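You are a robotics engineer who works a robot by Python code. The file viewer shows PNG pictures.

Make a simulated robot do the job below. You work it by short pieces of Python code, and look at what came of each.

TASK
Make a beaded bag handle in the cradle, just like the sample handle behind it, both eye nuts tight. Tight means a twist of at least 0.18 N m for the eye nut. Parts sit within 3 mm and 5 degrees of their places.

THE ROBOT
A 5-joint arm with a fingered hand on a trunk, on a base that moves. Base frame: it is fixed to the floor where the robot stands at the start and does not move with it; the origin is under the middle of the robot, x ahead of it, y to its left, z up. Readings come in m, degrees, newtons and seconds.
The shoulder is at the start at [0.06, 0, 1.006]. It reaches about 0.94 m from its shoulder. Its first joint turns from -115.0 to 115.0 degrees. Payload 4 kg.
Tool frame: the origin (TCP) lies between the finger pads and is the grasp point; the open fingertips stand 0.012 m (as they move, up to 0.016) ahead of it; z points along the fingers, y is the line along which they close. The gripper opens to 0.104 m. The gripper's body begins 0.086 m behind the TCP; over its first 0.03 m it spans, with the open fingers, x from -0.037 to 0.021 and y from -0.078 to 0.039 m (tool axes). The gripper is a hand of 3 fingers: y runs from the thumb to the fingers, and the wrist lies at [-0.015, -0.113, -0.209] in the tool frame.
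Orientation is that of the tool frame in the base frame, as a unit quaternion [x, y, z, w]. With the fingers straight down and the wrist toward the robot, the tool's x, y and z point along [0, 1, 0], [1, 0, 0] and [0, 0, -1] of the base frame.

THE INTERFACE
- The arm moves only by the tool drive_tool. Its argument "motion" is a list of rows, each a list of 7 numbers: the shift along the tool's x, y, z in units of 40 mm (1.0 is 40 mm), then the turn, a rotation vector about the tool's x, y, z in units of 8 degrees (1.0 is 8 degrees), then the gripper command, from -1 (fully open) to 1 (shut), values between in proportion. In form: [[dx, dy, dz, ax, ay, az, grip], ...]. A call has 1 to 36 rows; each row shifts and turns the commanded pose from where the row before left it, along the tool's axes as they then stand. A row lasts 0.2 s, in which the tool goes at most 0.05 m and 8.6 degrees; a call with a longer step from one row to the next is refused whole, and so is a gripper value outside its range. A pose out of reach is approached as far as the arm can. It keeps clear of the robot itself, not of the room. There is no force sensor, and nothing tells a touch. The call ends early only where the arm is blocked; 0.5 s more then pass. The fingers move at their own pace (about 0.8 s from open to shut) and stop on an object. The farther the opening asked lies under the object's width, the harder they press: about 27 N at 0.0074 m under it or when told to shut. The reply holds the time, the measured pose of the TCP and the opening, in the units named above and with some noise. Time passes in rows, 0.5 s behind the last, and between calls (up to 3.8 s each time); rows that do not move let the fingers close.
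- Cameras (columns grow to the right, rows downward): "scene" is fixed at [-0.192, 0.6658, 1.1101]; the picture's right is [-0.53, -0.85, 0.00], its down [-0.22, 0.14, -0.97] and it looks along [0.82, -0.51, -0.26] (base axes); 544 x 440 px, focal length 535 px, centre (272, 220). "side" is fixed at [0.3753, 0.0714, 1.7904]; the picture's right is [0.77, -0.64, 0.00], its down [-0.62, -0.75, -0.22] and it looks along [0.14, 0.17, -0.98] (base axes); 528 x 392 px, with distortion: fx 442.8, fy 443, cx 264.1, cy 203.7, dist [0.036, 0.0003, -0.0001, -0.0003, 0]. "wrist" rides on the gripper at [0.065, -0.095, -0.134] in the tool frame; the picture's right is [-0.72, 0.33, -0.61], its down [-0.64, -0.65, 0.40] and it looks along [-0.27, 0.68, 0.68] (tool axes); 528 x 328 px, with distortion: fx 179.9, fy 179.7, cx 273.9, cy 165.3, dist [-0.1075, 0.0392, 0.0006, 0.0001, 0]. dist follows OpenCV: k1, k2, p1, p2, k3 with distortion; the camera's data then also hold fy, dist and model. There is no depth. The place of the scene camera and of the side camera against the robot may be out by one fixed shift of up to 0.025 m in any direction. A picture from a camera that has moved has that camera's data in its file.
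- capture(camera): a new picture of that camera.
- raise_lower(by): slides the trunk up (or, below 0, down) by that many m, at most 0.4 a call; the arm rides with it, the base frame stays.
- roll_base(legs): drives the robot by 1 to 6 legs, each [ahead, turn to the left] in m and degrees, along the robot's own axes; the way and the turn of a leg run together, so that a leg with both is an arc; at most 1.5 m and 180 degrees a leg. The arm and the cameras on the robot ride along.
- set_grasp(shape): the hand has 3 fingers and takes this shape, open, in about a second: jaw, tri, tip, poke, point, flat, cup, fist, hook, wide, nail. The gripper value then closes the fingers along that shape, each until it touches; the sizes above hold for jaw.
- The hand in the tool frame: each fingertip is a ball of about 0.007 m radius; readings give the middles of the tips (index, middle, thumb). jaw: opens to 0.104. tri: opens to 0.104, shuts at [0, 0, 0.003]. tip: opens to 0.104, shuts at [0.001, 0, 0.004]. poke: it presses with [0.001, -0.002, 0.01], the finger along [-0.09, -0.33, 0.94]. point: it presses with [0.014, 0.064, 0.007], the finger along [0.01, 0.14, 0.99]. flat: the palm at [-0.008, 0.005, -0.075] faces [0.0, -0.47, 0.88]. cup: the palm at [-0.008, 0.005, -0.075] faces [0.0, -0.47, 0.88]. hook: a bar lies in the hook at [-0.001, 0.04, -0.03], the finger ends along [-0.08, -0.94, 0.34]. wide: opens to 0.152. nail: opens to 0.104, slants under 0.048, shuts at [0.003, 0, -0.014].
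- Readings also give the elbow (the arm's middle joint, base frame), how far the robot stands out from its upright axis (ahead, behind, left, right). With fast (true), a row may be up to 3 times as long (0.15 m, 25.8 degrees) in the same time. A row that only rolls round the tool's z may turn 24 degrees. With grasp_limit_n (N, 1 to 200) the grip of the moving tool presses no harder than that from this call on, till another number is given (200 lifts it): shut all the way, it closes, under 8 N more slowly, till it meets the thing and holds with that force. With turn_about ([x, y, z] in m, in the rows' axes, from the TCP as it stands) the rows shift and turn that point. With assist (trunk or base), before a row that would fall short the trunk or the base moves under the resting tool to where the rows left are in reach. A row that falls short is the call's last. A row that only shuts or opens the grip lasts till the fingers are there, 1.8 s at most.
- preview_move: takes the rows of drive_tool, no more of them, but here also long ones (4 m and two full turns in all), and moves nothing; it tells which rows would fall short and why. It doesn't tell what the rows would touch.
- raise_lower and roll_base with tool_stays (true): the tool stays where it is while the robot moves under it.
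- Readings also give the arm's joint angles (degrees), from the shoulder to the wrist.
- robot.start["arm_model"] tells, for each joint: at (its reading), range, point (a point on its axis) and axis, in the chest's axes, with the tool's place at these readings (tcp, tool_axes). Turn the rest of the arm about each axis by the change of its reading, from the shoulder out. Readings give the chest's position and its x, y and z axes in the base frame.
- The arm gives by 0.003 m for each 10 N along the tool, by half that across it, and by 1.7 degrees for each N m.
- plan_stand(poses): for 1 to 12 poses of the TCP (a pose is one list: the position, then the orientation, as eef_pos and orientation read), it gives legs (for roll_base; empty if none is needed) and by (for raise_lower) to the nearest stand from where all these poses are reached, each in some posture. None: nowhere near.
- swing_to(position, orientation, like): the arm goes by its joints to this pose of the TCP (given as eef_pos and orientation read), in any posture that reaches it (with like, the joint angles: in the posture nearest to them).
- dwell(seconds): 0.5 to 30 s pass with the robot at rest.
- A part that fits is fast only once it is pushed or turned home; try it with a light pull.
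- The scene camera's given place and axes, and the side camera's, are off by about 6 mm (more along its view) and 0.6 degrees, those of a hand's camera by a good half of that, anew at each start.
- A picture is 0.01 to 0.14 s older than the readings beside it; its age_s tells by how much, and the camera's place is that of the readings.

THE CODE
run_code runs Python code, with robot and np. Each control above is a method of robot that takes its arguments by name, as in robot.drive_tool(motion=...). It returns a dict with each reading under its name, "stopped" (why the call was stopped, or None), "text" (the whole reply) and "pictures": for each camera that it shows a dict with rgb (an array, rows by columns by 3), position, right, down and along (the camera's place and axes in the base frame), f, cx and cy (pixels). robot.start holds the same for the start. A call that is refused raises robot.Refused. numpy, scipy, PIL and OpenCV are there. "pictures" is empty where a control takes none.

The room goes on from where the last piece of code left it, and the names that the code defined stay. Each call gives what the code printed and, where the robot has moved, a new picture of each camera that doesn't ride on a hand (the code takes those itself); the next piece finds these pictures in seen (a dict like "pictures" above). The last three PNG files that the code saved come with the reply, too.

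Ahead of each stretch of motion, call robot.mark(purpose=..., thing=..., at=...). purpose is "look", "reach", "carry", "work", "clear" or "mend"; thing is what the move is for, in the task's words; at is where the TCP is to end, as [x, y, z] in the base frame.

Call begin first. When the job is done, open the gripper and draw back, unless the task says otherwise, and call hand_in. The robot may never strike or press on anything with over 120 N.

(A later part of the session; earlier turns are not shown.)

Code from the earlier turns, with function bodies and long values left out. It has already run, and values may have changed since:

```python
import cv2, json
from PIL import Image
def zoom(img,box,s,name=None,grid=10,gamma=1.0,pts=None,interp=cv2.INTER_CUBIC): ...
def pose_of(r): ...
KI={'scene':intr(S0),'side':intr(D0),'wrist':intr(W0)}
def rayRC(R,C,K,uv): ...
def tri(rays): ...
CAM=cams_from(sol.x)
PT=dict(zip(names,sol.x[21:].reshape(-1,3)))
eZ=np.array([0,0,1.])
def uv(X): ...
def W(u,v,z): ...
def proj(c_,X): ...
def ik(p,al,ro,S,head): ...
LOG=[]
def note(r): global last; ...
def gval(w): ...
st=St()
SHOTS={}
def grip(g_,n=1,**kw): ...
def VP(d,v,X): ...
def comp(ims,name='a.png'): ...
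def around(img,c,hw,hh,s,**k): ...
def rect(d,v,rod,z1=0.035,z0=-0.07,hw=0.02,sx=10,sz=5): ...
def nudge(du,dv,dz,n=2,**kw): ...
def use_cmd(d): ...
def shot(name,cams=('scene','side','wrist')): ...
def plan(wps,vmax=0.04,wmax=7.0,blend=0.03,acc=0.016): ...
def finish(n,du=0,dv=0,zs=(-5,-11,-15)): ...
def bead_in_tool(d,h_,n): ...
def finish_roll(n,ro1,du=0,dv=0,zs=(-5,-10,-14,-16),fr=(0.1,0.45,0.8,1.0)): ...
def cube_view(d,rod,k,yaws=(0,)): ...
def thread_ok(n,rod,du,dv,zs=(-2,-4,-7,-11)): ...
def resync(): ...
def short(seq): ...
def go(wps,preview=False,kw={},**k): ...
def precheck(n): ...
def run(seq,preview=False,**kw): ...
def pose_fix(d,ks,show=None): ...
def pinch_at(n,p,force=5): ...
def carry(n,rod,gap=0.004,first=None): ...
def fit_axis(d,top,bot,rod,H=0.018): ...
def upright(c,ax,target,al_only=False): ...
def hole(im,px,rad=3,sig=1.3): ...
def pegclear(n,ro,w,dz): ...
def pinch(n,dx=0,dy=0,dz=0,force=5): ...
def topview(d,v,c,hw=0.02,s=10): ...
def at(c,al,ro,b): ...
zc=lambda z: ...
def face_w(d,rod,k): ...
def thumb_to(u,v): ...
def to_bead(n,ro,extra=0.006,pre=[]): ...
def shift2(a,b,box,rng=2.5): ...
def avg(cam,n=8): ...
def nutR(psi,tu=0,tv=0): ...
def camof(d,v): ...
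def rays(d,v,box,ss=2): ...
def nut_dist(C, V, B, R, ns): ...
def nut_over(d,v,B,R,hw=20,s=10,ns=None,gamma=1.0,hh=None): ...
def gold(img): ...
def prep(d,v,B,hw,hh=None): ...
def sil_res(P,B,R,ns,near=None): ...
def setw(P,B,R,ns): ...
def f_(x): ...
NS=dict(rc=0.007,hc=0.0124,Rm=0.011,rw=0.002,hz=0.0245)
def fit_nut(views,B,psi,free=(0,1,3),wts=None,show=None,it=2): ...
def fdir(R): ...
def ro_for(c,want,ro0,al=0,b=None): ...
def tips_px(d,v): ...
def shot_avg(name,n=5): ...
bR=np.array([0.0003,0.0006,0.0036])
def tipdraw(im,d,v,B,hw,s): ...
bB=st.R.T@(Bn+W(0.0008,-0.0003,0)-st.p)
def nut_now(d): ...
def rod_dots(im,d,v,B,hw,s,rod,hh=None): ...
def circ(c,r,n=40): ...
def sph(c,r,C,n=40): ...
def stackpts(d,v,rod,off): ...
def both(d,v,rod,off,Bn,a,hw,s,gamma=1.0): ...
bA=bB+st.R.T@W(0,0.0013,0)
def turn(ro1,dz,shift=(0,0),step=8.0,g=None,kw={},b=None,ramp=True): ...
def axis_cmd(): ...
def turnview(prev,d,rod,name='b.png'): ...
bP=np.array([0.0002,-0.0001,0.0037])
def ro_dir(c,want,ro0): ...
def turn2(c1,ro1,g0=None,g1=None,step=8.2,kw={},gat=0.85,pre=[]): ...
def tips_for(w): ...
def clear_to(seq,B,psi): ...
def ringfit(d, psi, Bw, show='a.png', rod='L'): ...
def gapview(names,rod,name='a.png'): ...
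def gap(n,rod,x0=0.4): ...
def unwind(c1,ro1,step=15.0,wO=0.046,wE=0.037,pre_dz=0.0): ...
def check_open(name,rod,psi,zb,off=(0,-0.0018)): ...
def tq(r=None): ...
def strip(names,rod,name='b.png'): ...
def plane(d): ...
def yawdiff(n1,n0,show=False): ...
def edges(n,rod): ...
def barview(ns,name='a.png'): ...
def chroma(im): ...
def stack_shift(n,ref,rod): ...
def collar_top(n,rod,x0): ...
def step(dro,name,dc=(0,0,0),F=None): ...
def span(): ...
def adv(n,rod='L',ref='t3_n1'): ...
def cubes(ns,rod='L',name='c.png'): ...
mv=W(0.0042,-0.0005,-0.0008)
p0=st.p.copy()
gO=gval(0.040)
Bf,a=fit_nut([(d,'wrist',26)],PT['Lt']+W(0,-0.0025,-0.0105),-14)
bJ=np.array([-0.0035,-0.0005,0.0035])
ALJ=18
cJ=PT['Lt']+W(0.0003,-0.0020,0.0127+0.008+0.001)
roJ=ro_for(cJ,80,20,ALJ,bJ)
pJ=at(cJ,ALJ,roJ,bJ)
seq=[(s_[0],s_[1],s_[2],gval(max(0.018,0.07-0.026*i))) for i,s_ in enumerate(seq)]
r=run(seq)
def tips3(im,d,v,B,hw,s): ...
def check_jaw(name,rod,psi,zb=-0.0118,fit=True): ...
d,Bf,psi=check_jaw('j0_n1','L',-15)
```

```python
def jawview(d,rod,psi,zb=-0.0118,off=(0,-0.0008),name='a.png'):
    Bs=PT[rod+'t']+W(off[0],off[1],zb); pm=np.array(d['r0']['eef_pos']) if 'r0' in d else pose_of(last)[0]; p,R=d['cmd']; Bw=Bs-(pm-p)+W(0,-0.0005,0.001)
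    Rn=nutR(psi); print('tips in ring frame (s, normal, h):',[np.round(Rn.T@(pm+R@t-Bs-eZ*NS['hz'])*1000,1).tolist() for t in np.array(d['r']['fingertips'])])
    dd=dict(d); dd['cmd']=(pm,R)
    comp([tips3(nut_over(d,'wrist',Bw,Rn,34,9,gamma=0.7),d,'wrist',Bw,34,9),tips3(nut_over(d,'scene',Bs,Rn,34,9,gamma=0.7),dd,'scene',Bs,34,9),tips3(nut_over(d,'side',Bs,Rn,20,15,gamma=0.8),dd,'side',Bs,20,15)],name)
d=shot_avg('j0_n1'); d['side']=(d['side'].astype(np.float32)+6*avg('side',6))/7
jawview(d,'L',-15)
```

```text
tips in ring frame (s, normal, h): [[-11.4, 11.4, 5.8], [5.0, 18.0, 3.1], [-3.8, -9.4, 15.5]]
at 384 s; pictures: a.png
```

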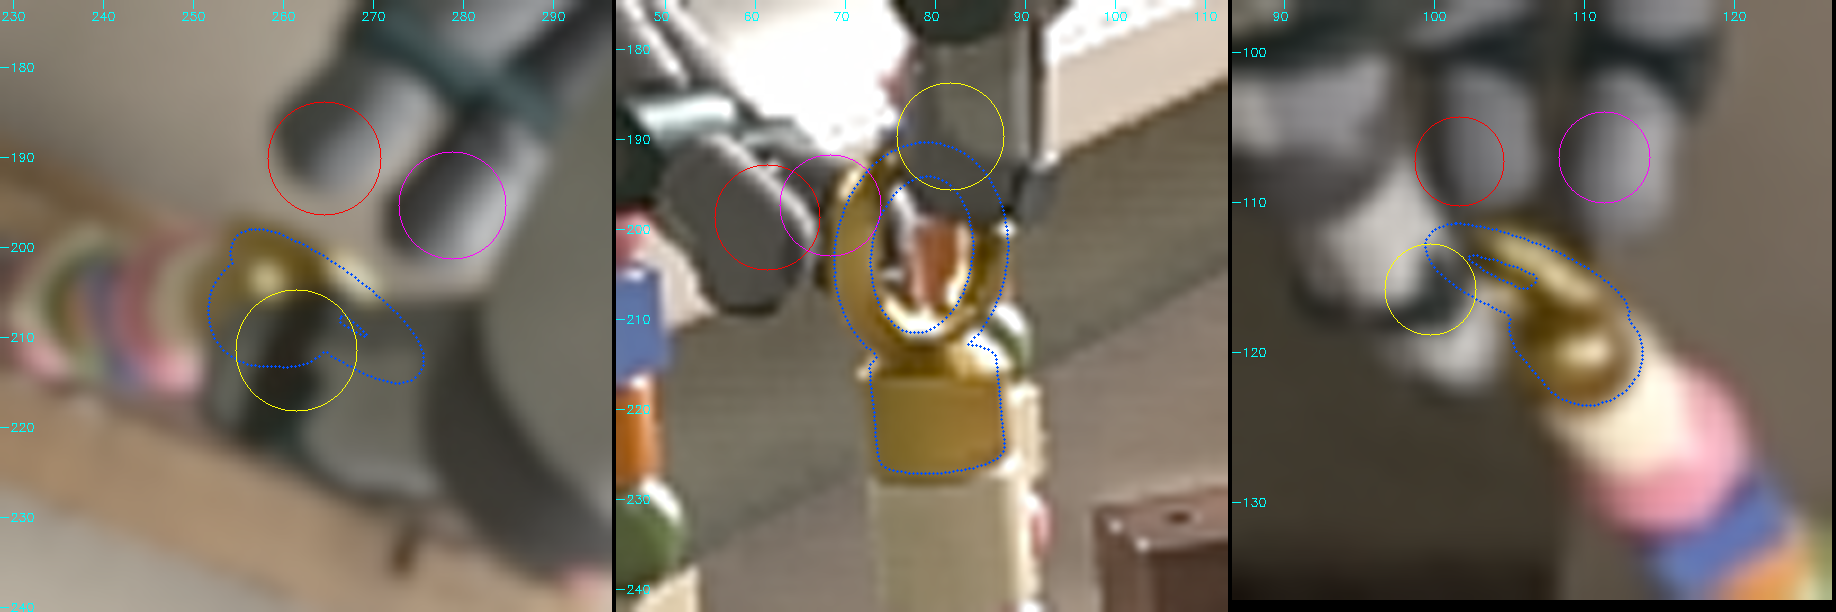

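```python
r=nudge(2.3,-2.0,-1.5,n=2)
d=shot_avg('j1_n1')
robot.mark(purpose='work',thing='eye nut',at=list(map(float,st.p)))
r=grip(1,grasp_limit_n=6); tq()
d=shot_avg('j2_n1'); d['side']=(d['side'].astype(np.float32)+6*avg('side',6))/7
jawview(d,'L',-15); adv('j2_n1'); print(yawdiff('j2_n1','j1_n1'))
```

```text
t 384.7 uvz [-0.0691  0.6677  0.9887] open 0.0187 q [-95.3, 44.6, 0.0, 83.1, 0.0, 34.5, 18.7] stop None
  err mm [-0.3  1.6 -2.2] deg [-0.05  0.    0.08] rows 2 tips [[0.0063, 0.0162, 0.004], [-0.0118, 0.0162, 0.0039], [0.0002, -0.0186, 0.0032]]
t 386.0 uvz [-0.0688  0.6677  0.9885] open 0.002 q [-95.3, 44.6, 0.0, 83.1, 0.0, 34.4, 18.7] stop None
  err mm [-0.   1.6 -2.4] tips [[0.0061, 0.0066, 0.0033], [-0.0115, 0.0081, 0.0041], [0.0002, -0.0099, 0.0031]]
  yaw lag 0.08  q5 lag 0.07  span 16.5  tips x 6.1 0.2  fingers dir 79.8
tips in ring frame (s, normal, h): [[-7.2, 5.4, 3.8], [10.1, 7.3, 0.8], [0.0, -9.7, 9.0]]
j2_n1 stack dz -0.32 dx 0.50  top -1.80 q 4.5  rel -1.48
yaw -0.00 tilt [ 0.03 -0.01] shift [ 0.2 -0.1 -0.3] n 50 med 0.12
at 386 s; pictures: scene, side, a.png
```

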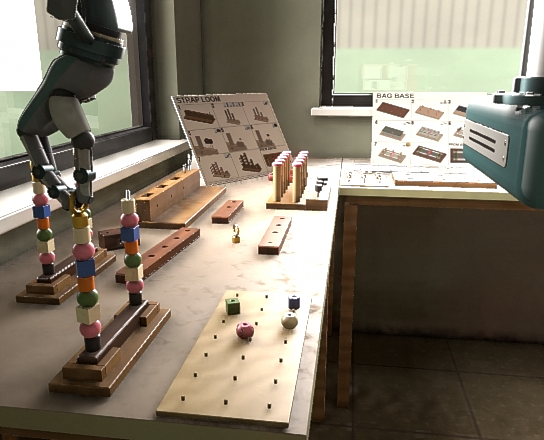

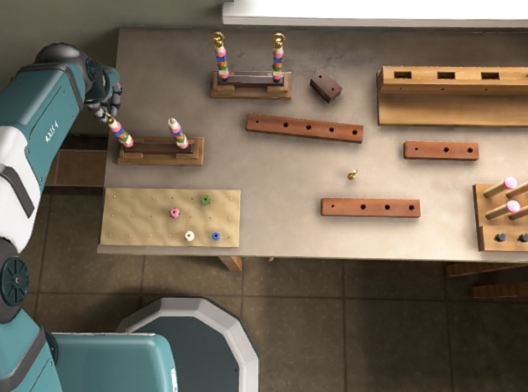

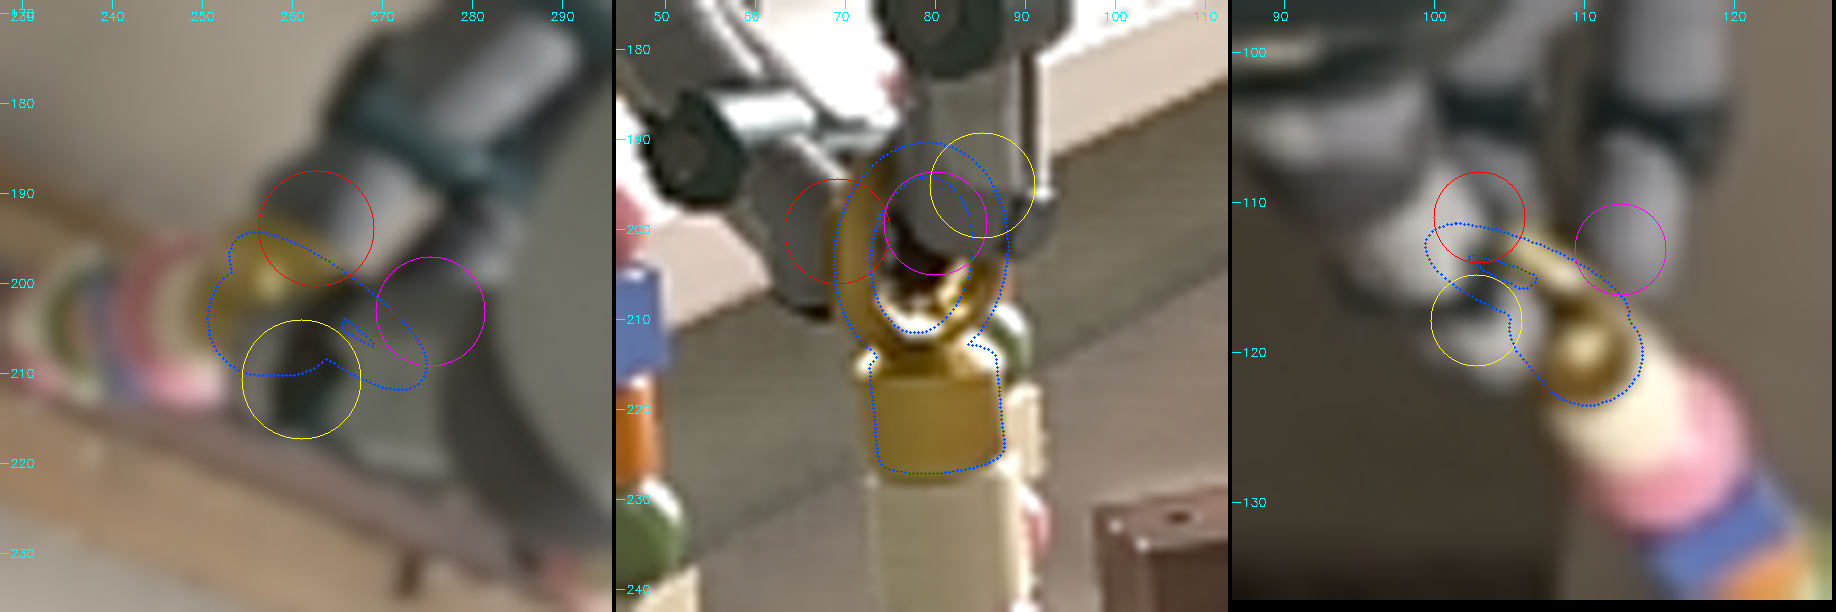

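```python
r=grip(1,grasp_limit_n=20); tq()
d=shot_avg('j3_n1'); d['side']=(d['side'].astype(np.float32)+6*avg('side',6))/7
jawview(d,'L',-15); adv('j3_n1'); print(yawdiff('j3_n1','j1_n1'))
comp([zoom(SHOTS[n]['scene'],(40,150,180,400),3,grid=20,gamma=0.7) for n in('j2_n1','j3_n1')],'b.png')
```

```text
t 387.4 uvz [-0.0682  0.669   0.9897] open 0.0006 q [-95.3, 44.4, 0.0, 83.4, 0.0, 34.2, 18.6] stop None
  err mm [ 0.6  2.9 -1.2] tips [[0.0054, 0.0037, 0.0024], [-0.0114, 0.0066, 0.0039], [0.002, -0.0079, 0.003]]
  yaw lag 0.09  q5 lag 0.17  span 11.6  tips x 5.4 2.0  fingers dir 79.8
tips in ring frame (s, normal, h): [[-5.9, 4.4, 6.8], [10.4, 7.4, 2.7], [-1.7, -6.5, 9.8]]
j3_n1 stack dz 0.23 dx -2.43  top -1.15 q 3.1  rel -1.38
yaw -0.01 tilt [-0.13 -0.04] shift [ 1.2  1.3 -1.2] n 50 med 0.29
at 387 s; pictures: scene, side, a.png, b.png
```

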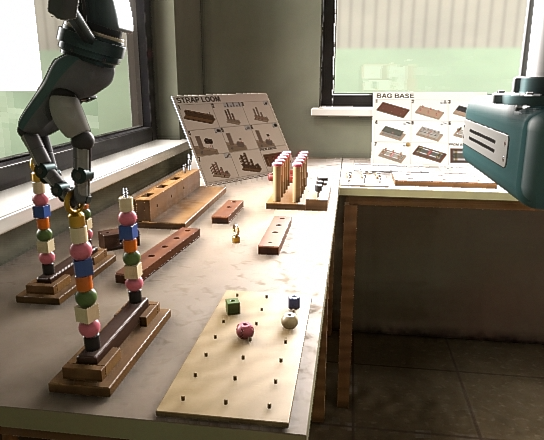

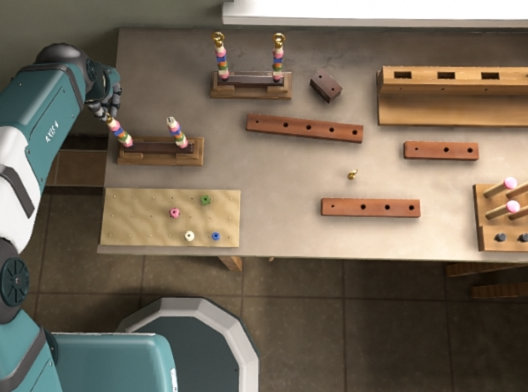

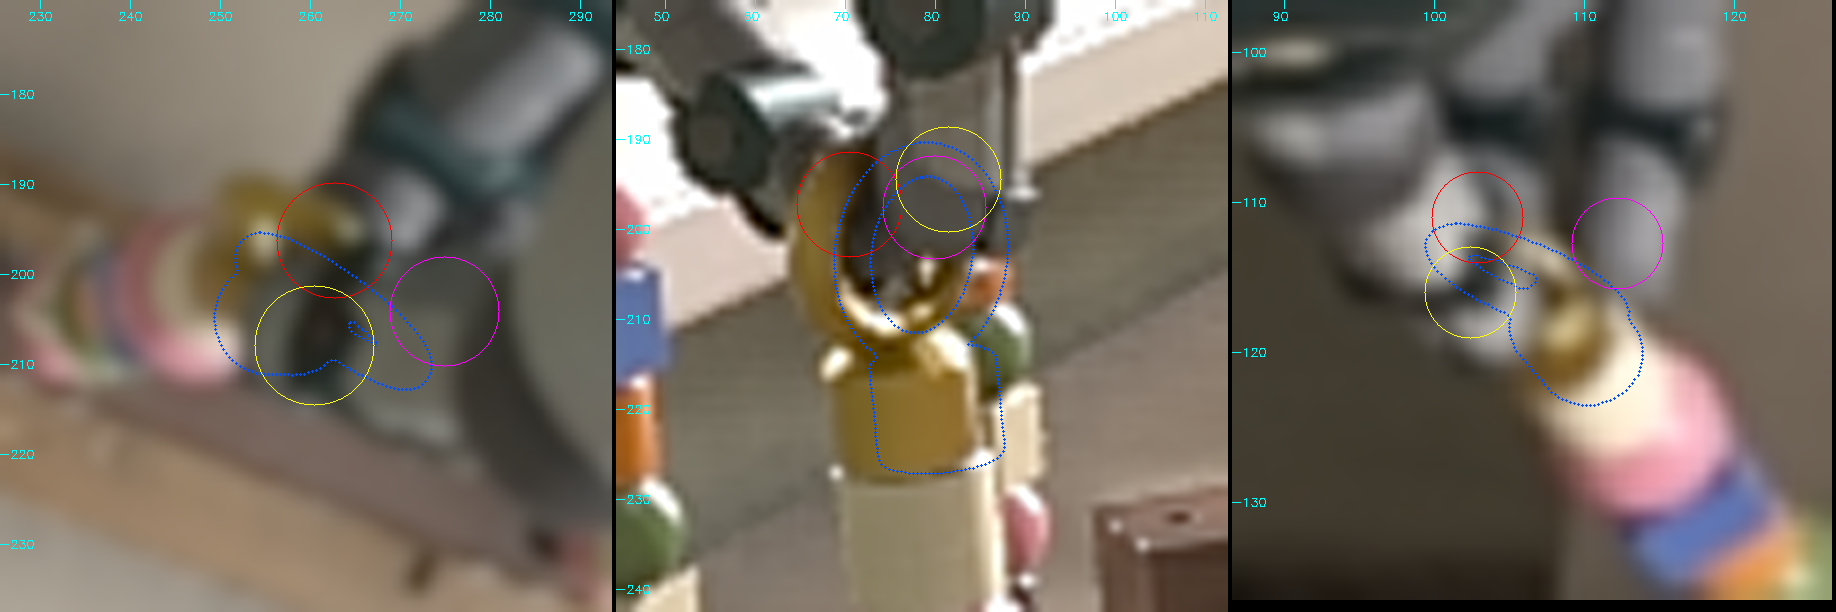

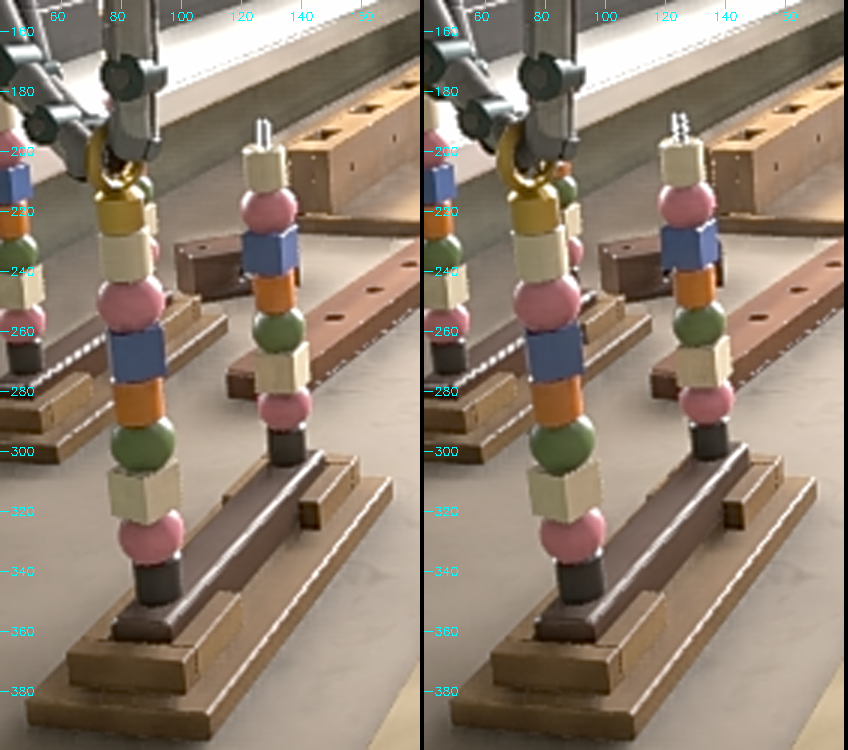

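```python
bJ2=np.array([0.0015,-0.0005,0.0035])
def jturn(dro,name,dc=(0,0,0),n=3,ref='j1_n1',rod='L',F=None):
    c0=st.p+st.R@bJ2; ro0=st.ro; f=[0.35,0.75,1.0] if n==3 else (np.arange(n)+1)/n
    seq=[(at(c0+W(*dc)/1000*x,st.al,ro0+dro*x,bJ2),st.al,ro0+dro*x,st.g) for x in f]
    r=run(seq,**({} if F is None else dict(grasp_limit_n=F))); tq(); d=shot_avg(name); d['side']=(d['side'].astype(np.float32)+4*avg('side',4))/5
    print('  ',yawdiff(name,ref)); return d
def jstrip(names,rod='L',name='b.png'):
    top=[np.clip(255*(np.clip(rect(SHOTS[n],'scene',rod,z1=0.032,z0=-0.016,hw=0.02,sx=8,sz=8)[0],0,255)/255)**0.7,0,255).astype(np.uint8) for n in names]
    mid=[around(SHOTS[n]['side'],proj('side',PT[rod+'t']+eZ*0.01)[0],16,12,10,gamma=0.8,grid=0) for n in names]
    bot=[around(SHOTS[n]['wrist'],(262,200),20,20,8,gamma=0.6) for n in names]
    comp([np.vstack(x) for x in zip(top,mid,bot)],name)
d=jturn(10,'j4_n1',dc=(2.6,-1.0,0))
jstrip(['j2_n1','j3_n1','j4_n1']); adv('j4_n1')
comp([zoom(SHOTS[n]['scene'],(40,150,180,400),3,grid=20,gamma=0.7) for n in('j3_n1','j4_n1')],'a.png')
```

```text
t 388.5 uvz [-0.066   0.6643  0.9893] open 0.0001 q [-94.7, 43.5, 0.0, 85.3, 0.0, 33.3, 28.7] stop None
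  err mm [-0.1 -0.4 -1.5] deg [-0.12 -0.05  0.07] rows 3 tips [[0.0063, 0.0041, 0.0032], [-0.0107, 0.0048, 0.0036], [-0.0001, -0.0064, 0.0026]]
  yaw lag 0.07  q5 lag 0.07  span 10.5  tips x 6.3 -0.1  fingers dir 70.7
   yaw 0.06 tilt [-0.08  0.06] shift [-0.3 -0.5  1.2] n 41 med 0.41
j4_n1 stack dz 3.66 dx -4.27  top 2.10 q 3.7  rel -1.55
at 389 s; pictures: scene, side, b.png, a.png
```

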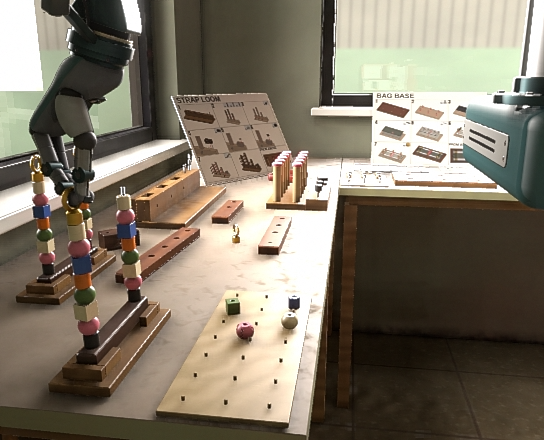

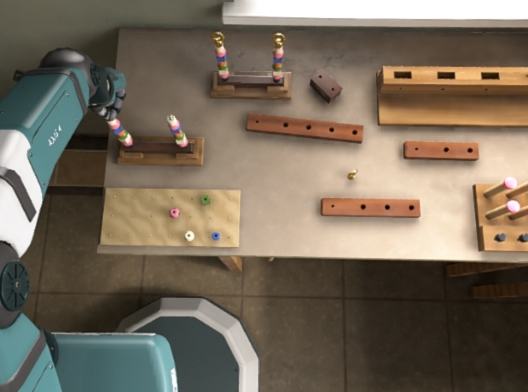

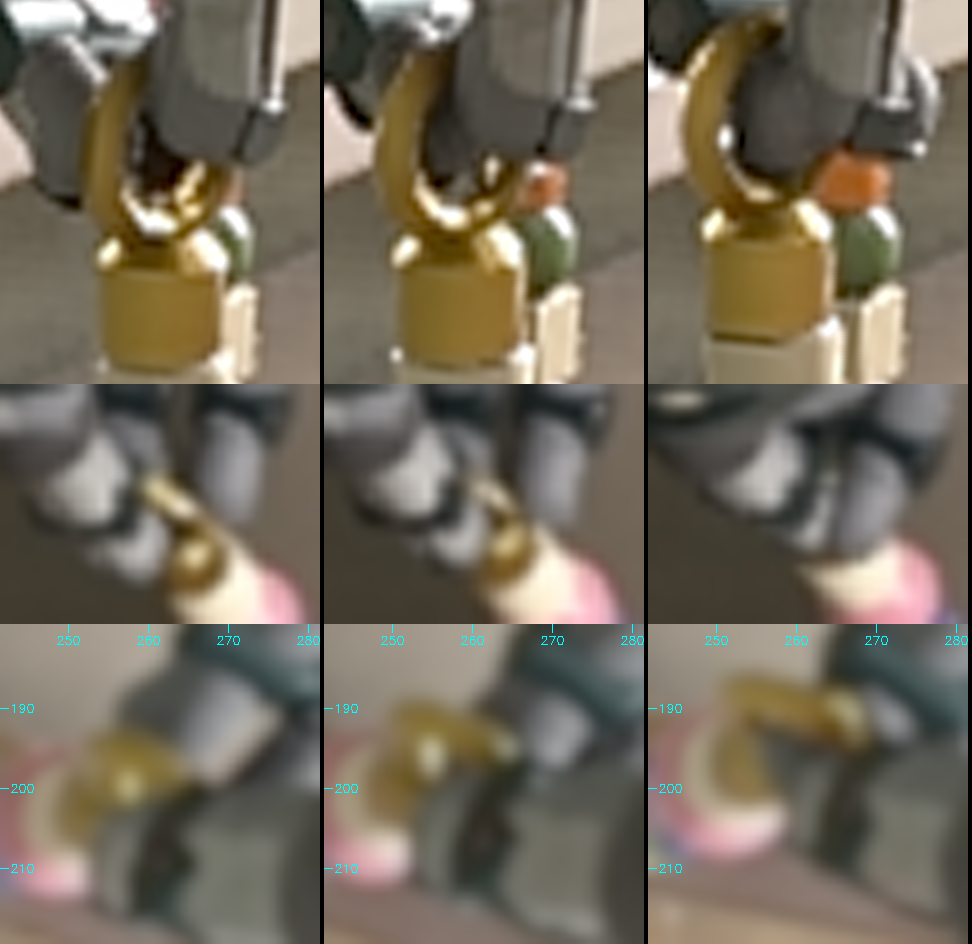

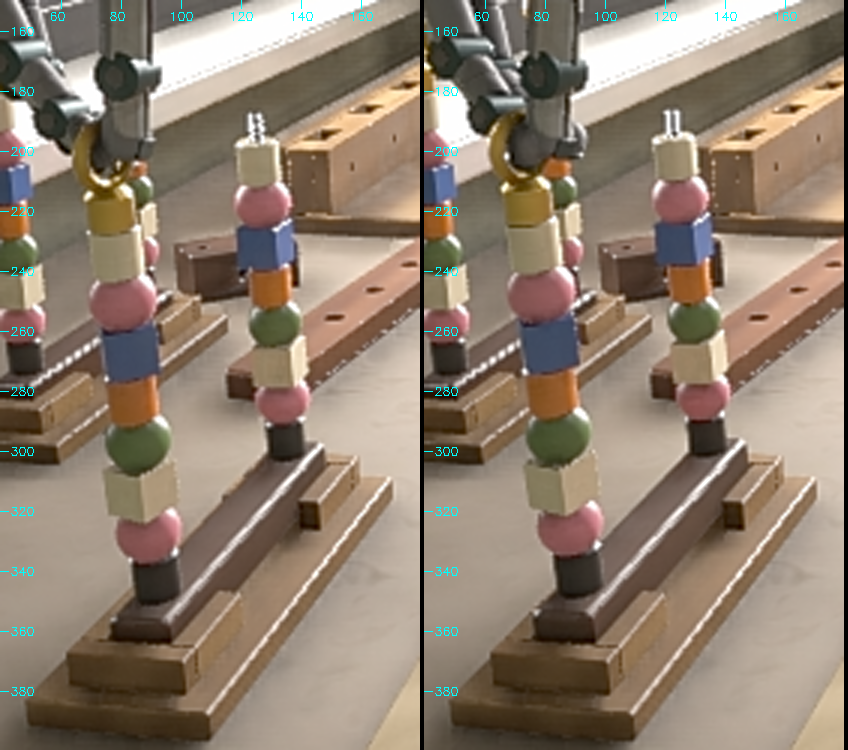

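```python
XR,_=tri([(CAM['scene'][1],rayRC(*CAM['scene'],KI['scene'],(122.7,187.0))[0]),(CAM['side'][1],rayRC(*CAM['side'],KI['side'],(171.0,117.0))[0])]); print('R tip moved',np.round(uv(XR-PT['Rt'])*1000,1))
mv=W(0.0012,-0.0052,-0.0036)
robot.mark(purpose='mend',thing='core bar',at=list(map(float,st.p+mv)))
r=go([(st.p+mv,st.al,st.ro,st.g)],vmax=0.0025,acc=0.0015,kw=dict(grasp_limit_n=6))
d=shot_avg('j5_n1'); d['side']=(d['side'].astype(np.float32)+4*avg('side',4))/5
jstrip(['j2_n1','j4_n1','j5_n1']); adv('j5_n1')
comp([zoom(SHOTS[n]['scene'],(40,150,180,400),3,grid=20,gamma=0.7) for n in('j2_n1','j5_n1')],'a.png')
```

```text
R tip moved [-0.4  4.3  3.4]
t 391.4 uvz [-0.0665  0.6599  0.9855] open 0.0001 q [-94.6, 43.2, 0.0, 86.5, 0.0, 32.4, 28.6] stop None
  err mm [-1.8  0.4 -1.7] deg [-0.12 -0.05  0.14] rows 6 tips [[0.0064, 0.0032, 0.0029], [-0.0109, 0.0019, 0.0023], [-0.001, -0.0035, 0.0014]]
j5_n1 stack dz -0.39 dx 0.13  top -1.88 q 5.5  rel -1.49
at 391 s; pictures: scene, side, b.png, a.png
```

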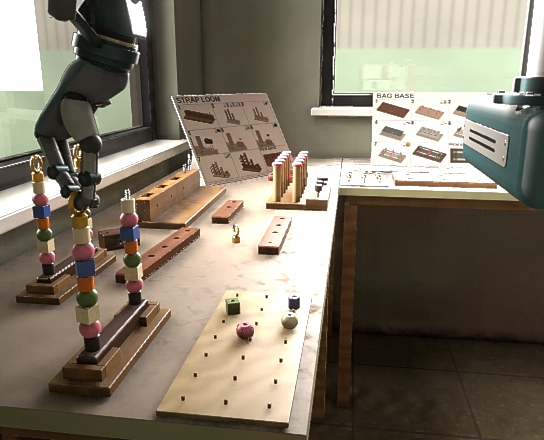

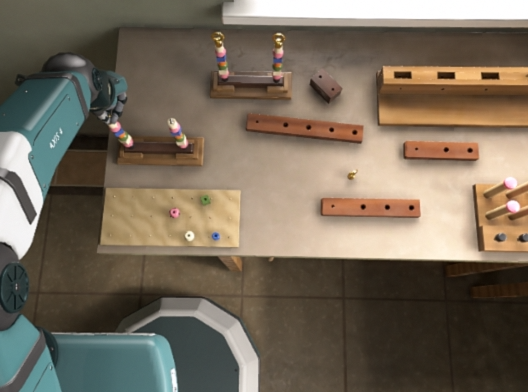

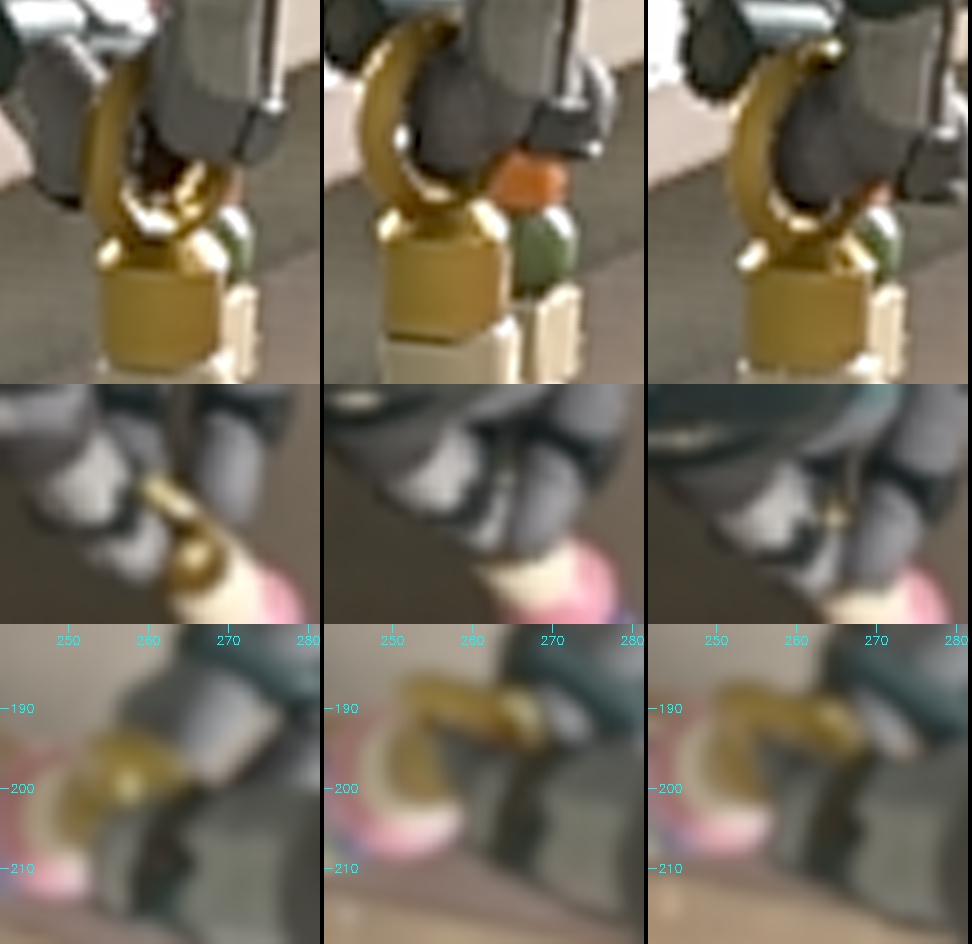

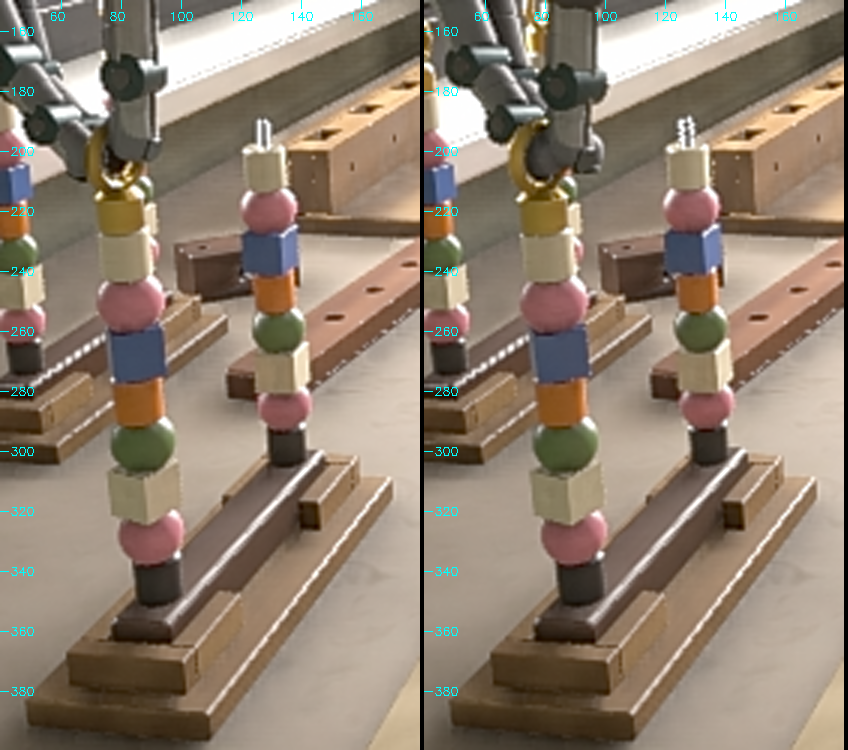

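```python
p0=st.p.copy()
r=run([(p0+eZ*0.0008,st.al,st.ro,gval(0.010)),(p0+eZ*0.0020,st.al,st.ro,gval(0.022)),(p0+W(0,0.002,0.0025),st.al,st.ro,gval(0.038)),(p0+W(0,0.004,0.0025),st.al,st.ro,gval(0.038))])
d=shot_avg('j6_n1'); d['side']=(d['side'].astype(np.float32)+4*avg('side',4))/5
Bf,a=fit_nut([(d,'wrist',26)],PT['Lt']+W(0,-0.002,-0.0105),-20); print(np.round(uv(Bf-PT['Lt'])*1000,1)); adv('j6_n1')
Bs=PT['Lt']+W(0,-0.0008,-0.0118)
comp([nut_over(d,'wrist',Bf,nutR(a[0]),26,10,gamma=0.7)]+[nut_over(d,'scene',Bs,nutR(ps),24,10,gamma=0.7) for ps in(-15,-25)],'a.png')
cubes(['u5_n1','m2_n1','m3_n1','j2_n1','j6_n1'])
```

```text
t 393.3 uvz [-0.0686  0.6631  0.9915] open 0.0393 q [-94.8, 43.0, 0.0, 86.1, 0.0, 32.6, 28.9] stop None
  err mm [-3.9 -0.4  1.8] deg [ 0.36 -0.11  0.08] rows 4 tips [[0.0055, 0.0218, 0.0022], [-0.0111, 0.0277, 0.0042], [-0.0004, -0.0258, 0.0028]]
nut [-0.0713  0.66    0.9567] yaw,tilt [-16.3   0.    0. ] mse 0.771
[ -2.7  -7.8 -10.5]
j6_n1 stack dz 2.74 dx -1.23  top -3.07 q 1.1  rel -5.82
at 393 s; pictures: scene, side, a.png, c.png
```

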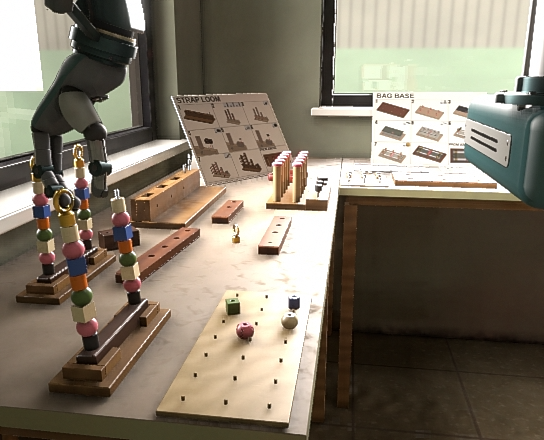

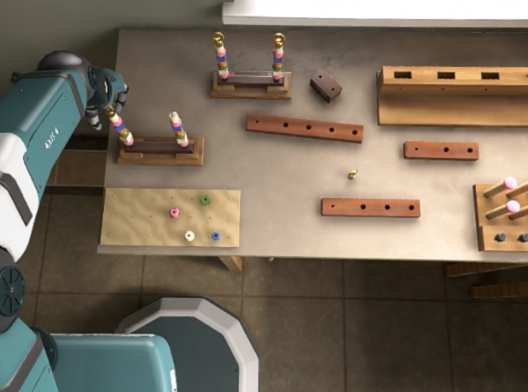

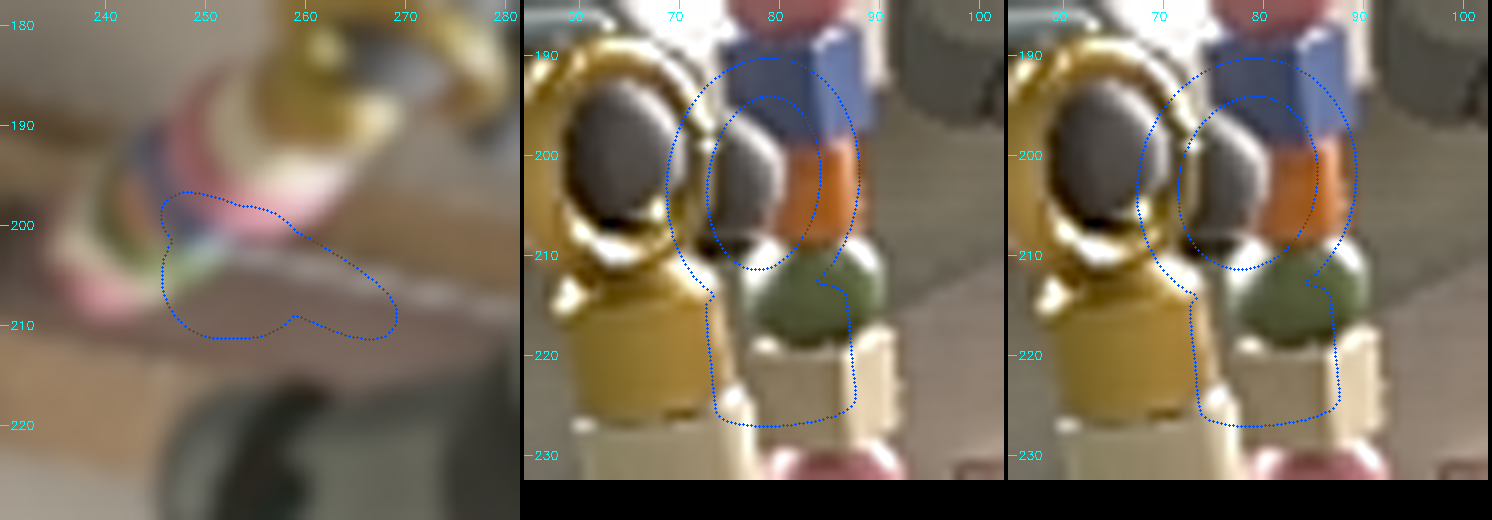

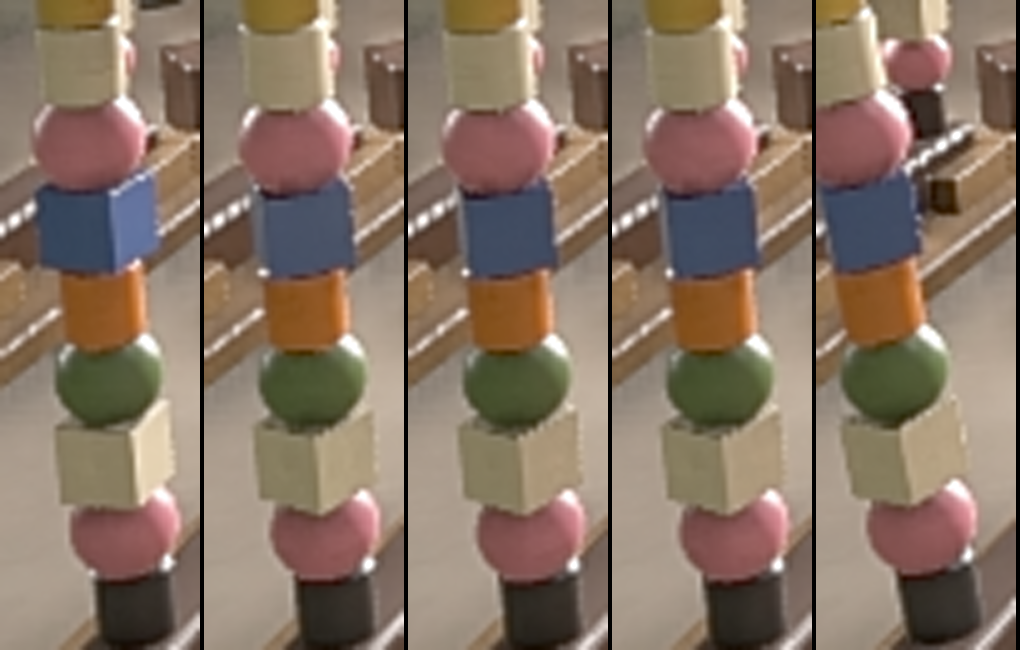

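```python
comp([zoom(SHOTS[n]['scene'],(30,150,180,400),3,grid=20,gamma=0.7) for n in('j5_n1','j6_n1')]+[zoom(d['scene'],(35,165,110,235),10,gamma=0.6)],'a.png')
comp([zoom(SHOTS[n]['side'],(80,80,220,180),4,grid=20,gamma=0.8) for n in('j5_n1','j6_n1')]+[zoom(d['wrist'],(225,150,315,240),6,grid=20,gamma=0.6)],'b.png')
for t in np.array(last['fingertips']): print(np.round(uv(pose_of(last)[0]+st.R@t-PT['Lt'])*1000,1))
XR,_=tri([(CAM['scene'][1],rayRC(*CAM['scene'],KI['scene'],(115.0,189.0))[0]),(CAM['side'][1],rayRC(*CAM['side'],KI['side'],(173.5,113.0))[0])]); print('R tip moved',np.round(uv(XR-PT['Rt'])*1000,1))
```

```text
[ 1.2 16.  15.3]
[17.7 14.3  8.9]
[ -8.3 -28.3  30.8]
R tip moved [ 2.8 15.5 -0.5]
at 393 s; pictures: a.png, b.png
```

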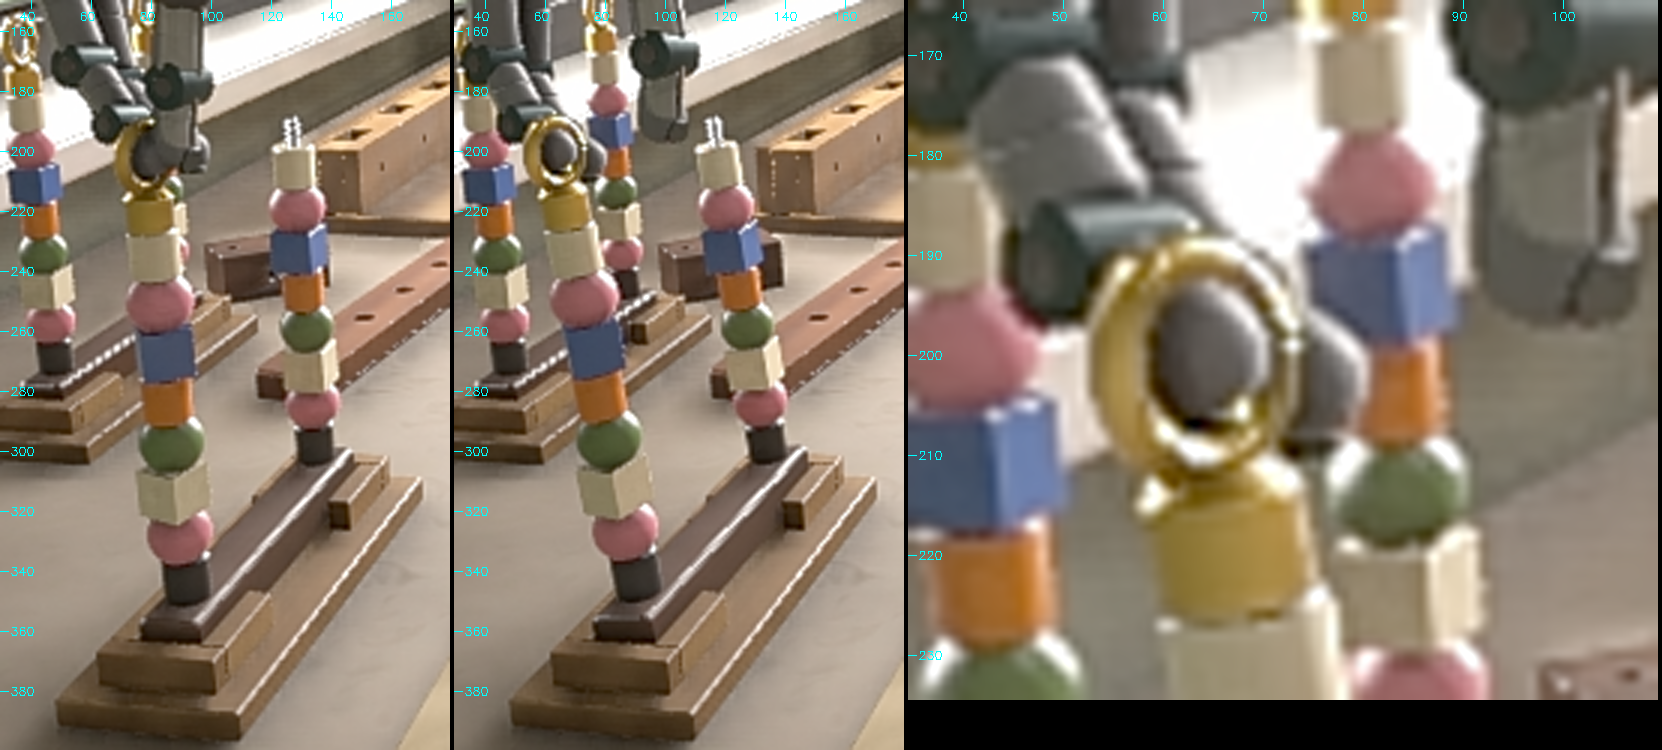

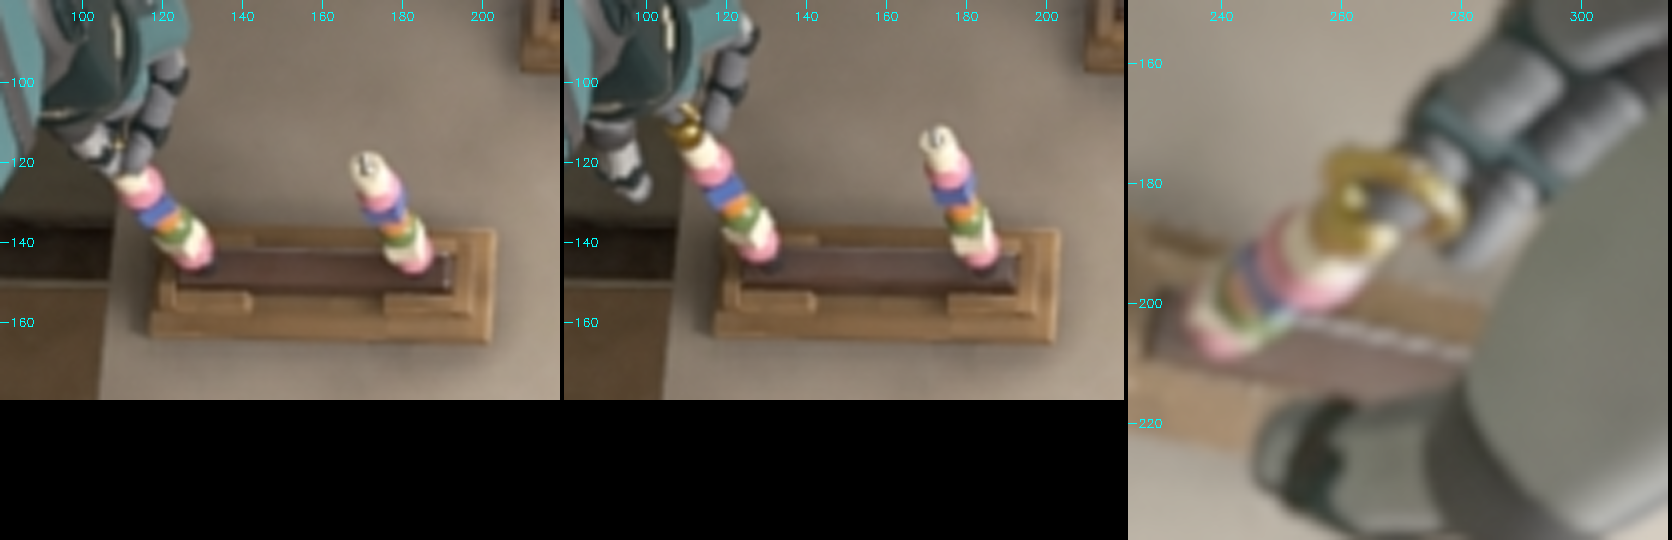

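```python
import inspect
names=['note','gval','grip','Rp','ik','at','plan','short','run','go','nudge','shot','shot_avg','avg','proj','wproj','tri','rayRC','zoom','around','comp','rect','cube_view','nutR','nut_over','fit_nut','fdir','ro_for','ro_dir','turn','turn2','step','unwind','check_open','tq','span','strip','turnview','barview','cubes','adv','gap','gapview','clear_to','tipdraw','tips3','jawview','jturn','jstrip','yawdiff','both','stackpts','W','uv']
print(NS,bR,bB,bA,bP,bJ,bJ2)
print({k:np.round(uv(v),4) for k,v in PT.items()})
print(list(SHOTS.keys())[-30:])
```

```text
{'rc': 0.007, 'hc': 0.0124, 'Rm': 0.011, 'rw': 0.002, 'hz': 0.0245} [0.0003 0.0006 0.0036] [0.00052349 0.01468574 0.02366295] [0.00048383 0.01364804 0.024445  ] [ 0.0002 -0.0001  0.0037] [-0.0035 -0.0005  0.0035] [ 0.0015 -0.0005  0.0035]
{'ccube1': array([-0.0949,  0.5399,  0.8026]), 'orange1': array([-0.107 ,  0.5065,  0.8026]), 'bcube1': array([-0.0986,  0.4716,  0.8027]), 'green1': array([-0.0514,  0.5465,  0.8025]), 'cbar1': array([-0.0623,  0.5067,  0.8026]), 'cbar2': array([-0.0588,  0.4767,  0.8027]), 'green2': array([-0.0177,  0.4838,  0.8028]), 'ccube2': array([-0.0061,  0.5254,  0.8027]), 'orange2': array([0.0179, 0.5581, 0.8026]), 'pinkA': array([0.0594, 0.5569, 0.8027]), 'cracked': array([0.0366, 0.5146, 0.8027]), 'black1': array([0.0269, 0.4792, 0.8027]), 'pinkB': array([0.0728, 0.5064, 0.8026]), 'pinkC': array([0.118 , 0.506 , 0.8027]), 'pinkD': array([0.1628, 0.5066, 0.8027]), 'cround': array([0.0728, 0.4613, 0.8026]), 'gcube': array([0.1055, 0.5457, 0.8027]), 'black2': array([0.1476, 0.5413, 0.8027]), 'bbar': array([0.1331, 0.4618, 0.8027]), 'bcube2': array([0.1744, 0.4552, 0.8028]), 'rod1base': array([0.4675, 0.4577, 0.8018]), 'rod2base': array([0.591 , 0.4575, 0.8018]), 'rod1tip':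 array([0.4675, 0.4577, 0.9567]), 'rod2tip': array([0.591 , 0.4575, 0.9567]), 'h1': array([0.3977, 0.5361, 0.7969]), 'h2': array([0.4655, 0.5359, 0.7974]), 'h3': array([0.5207, 0.5359, 0.7975]), 'h4': array([0.5758, 0.5354, 0.7974]), 'ring1': array([0.141 , 0.8416, 0.9839]), 'ring2': array([0.2645, 0.8413, 0.9837]), 'blk1': array([0.3699, 0.8523, 0.8109]), 'cr_a': array([-0.1054,  0.6328,  0.7896]), 'cr_b': array([0.0929, 0.6329, 0.7896]), 'tray_a': array([-0.1292,  0.4399,  0.7845]), 'tray_b': array([-0.1298,  0.5724,  0.7846]), 'Lb': array([-0.0687,  0.6678,  0.8129]), 'Lt': array([-0.0686,  0.6678,  0.9672]), 'Rb': array([0.0548, 0.6673, 0.813 ]), 'Rt': array([0.0548, 0.6672, 0.9673]), 'Rm': array([0.0555, 0.6668, 0.9389]), 'Rm2': array([0.0555, 0.6668, 0.8973]), 'Lm2': array([-0.0679,  0.6674,  0.8871]), 'bh': array([0.0543, 0.6684, 0.9898])}
['s17_n1', 's18_n1', 'u4_n1', 'g4_n1', 's19_n1', 'm1_n1', 'u5_n1', 'g5_n1', 's20_n1', 's21_n1', 's22_n1', 's23_n1', 's24_n1', 's25_n1', 's26_n1', 's27_n1', 's28_n1', 'm2_n1', 'u6_n1', 'u7_n1', 'g7_n1', 'g8_n1', 'm3_n1', 'j0_n1', 'j1_n1', 'j2_n1', 'j3_n1', 'j4_n1', 'j5_n1', 'j6_n1']
at 393 s; pictures: none, as the robot has not moved
```

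```python
d=shot_avg('k0_n1',8); d['side']=(d['side'].astype(np.float32)+8*avg('side',8))/9
Image.fromarray(np.hstack([np.clip(d['scene'],0,255).astype(np.uint8),np.pad(np.clip(d['side'],0,255).astype(np.uint8),((0,48),(0,0),(0,0)))])).save('b.png')
Bc=PT['Lt']+W(0.003,0.017,0.012)
comp([around(d['wrist'],VP(d,'wrist',Bc)[0],34,34,9,gamma=0.7),around(d['scene'],VP(d,'scene',Bc)[0],34,34,9,gamma=0.7),around(d['side'],VP(d,'side',Bc)[0],20,20,15,gamma=0.8)],'a.png')
Image.fromarray(cv2.resize(np.clip(d['wrist'],0,255).astype(np.uint8),None,fx=2,fy=2,interpolation=cv2.INTER_CUBIC)).save('c.png')
```

```text
at 393 s; pictures: b.png, a.png, c.png
```

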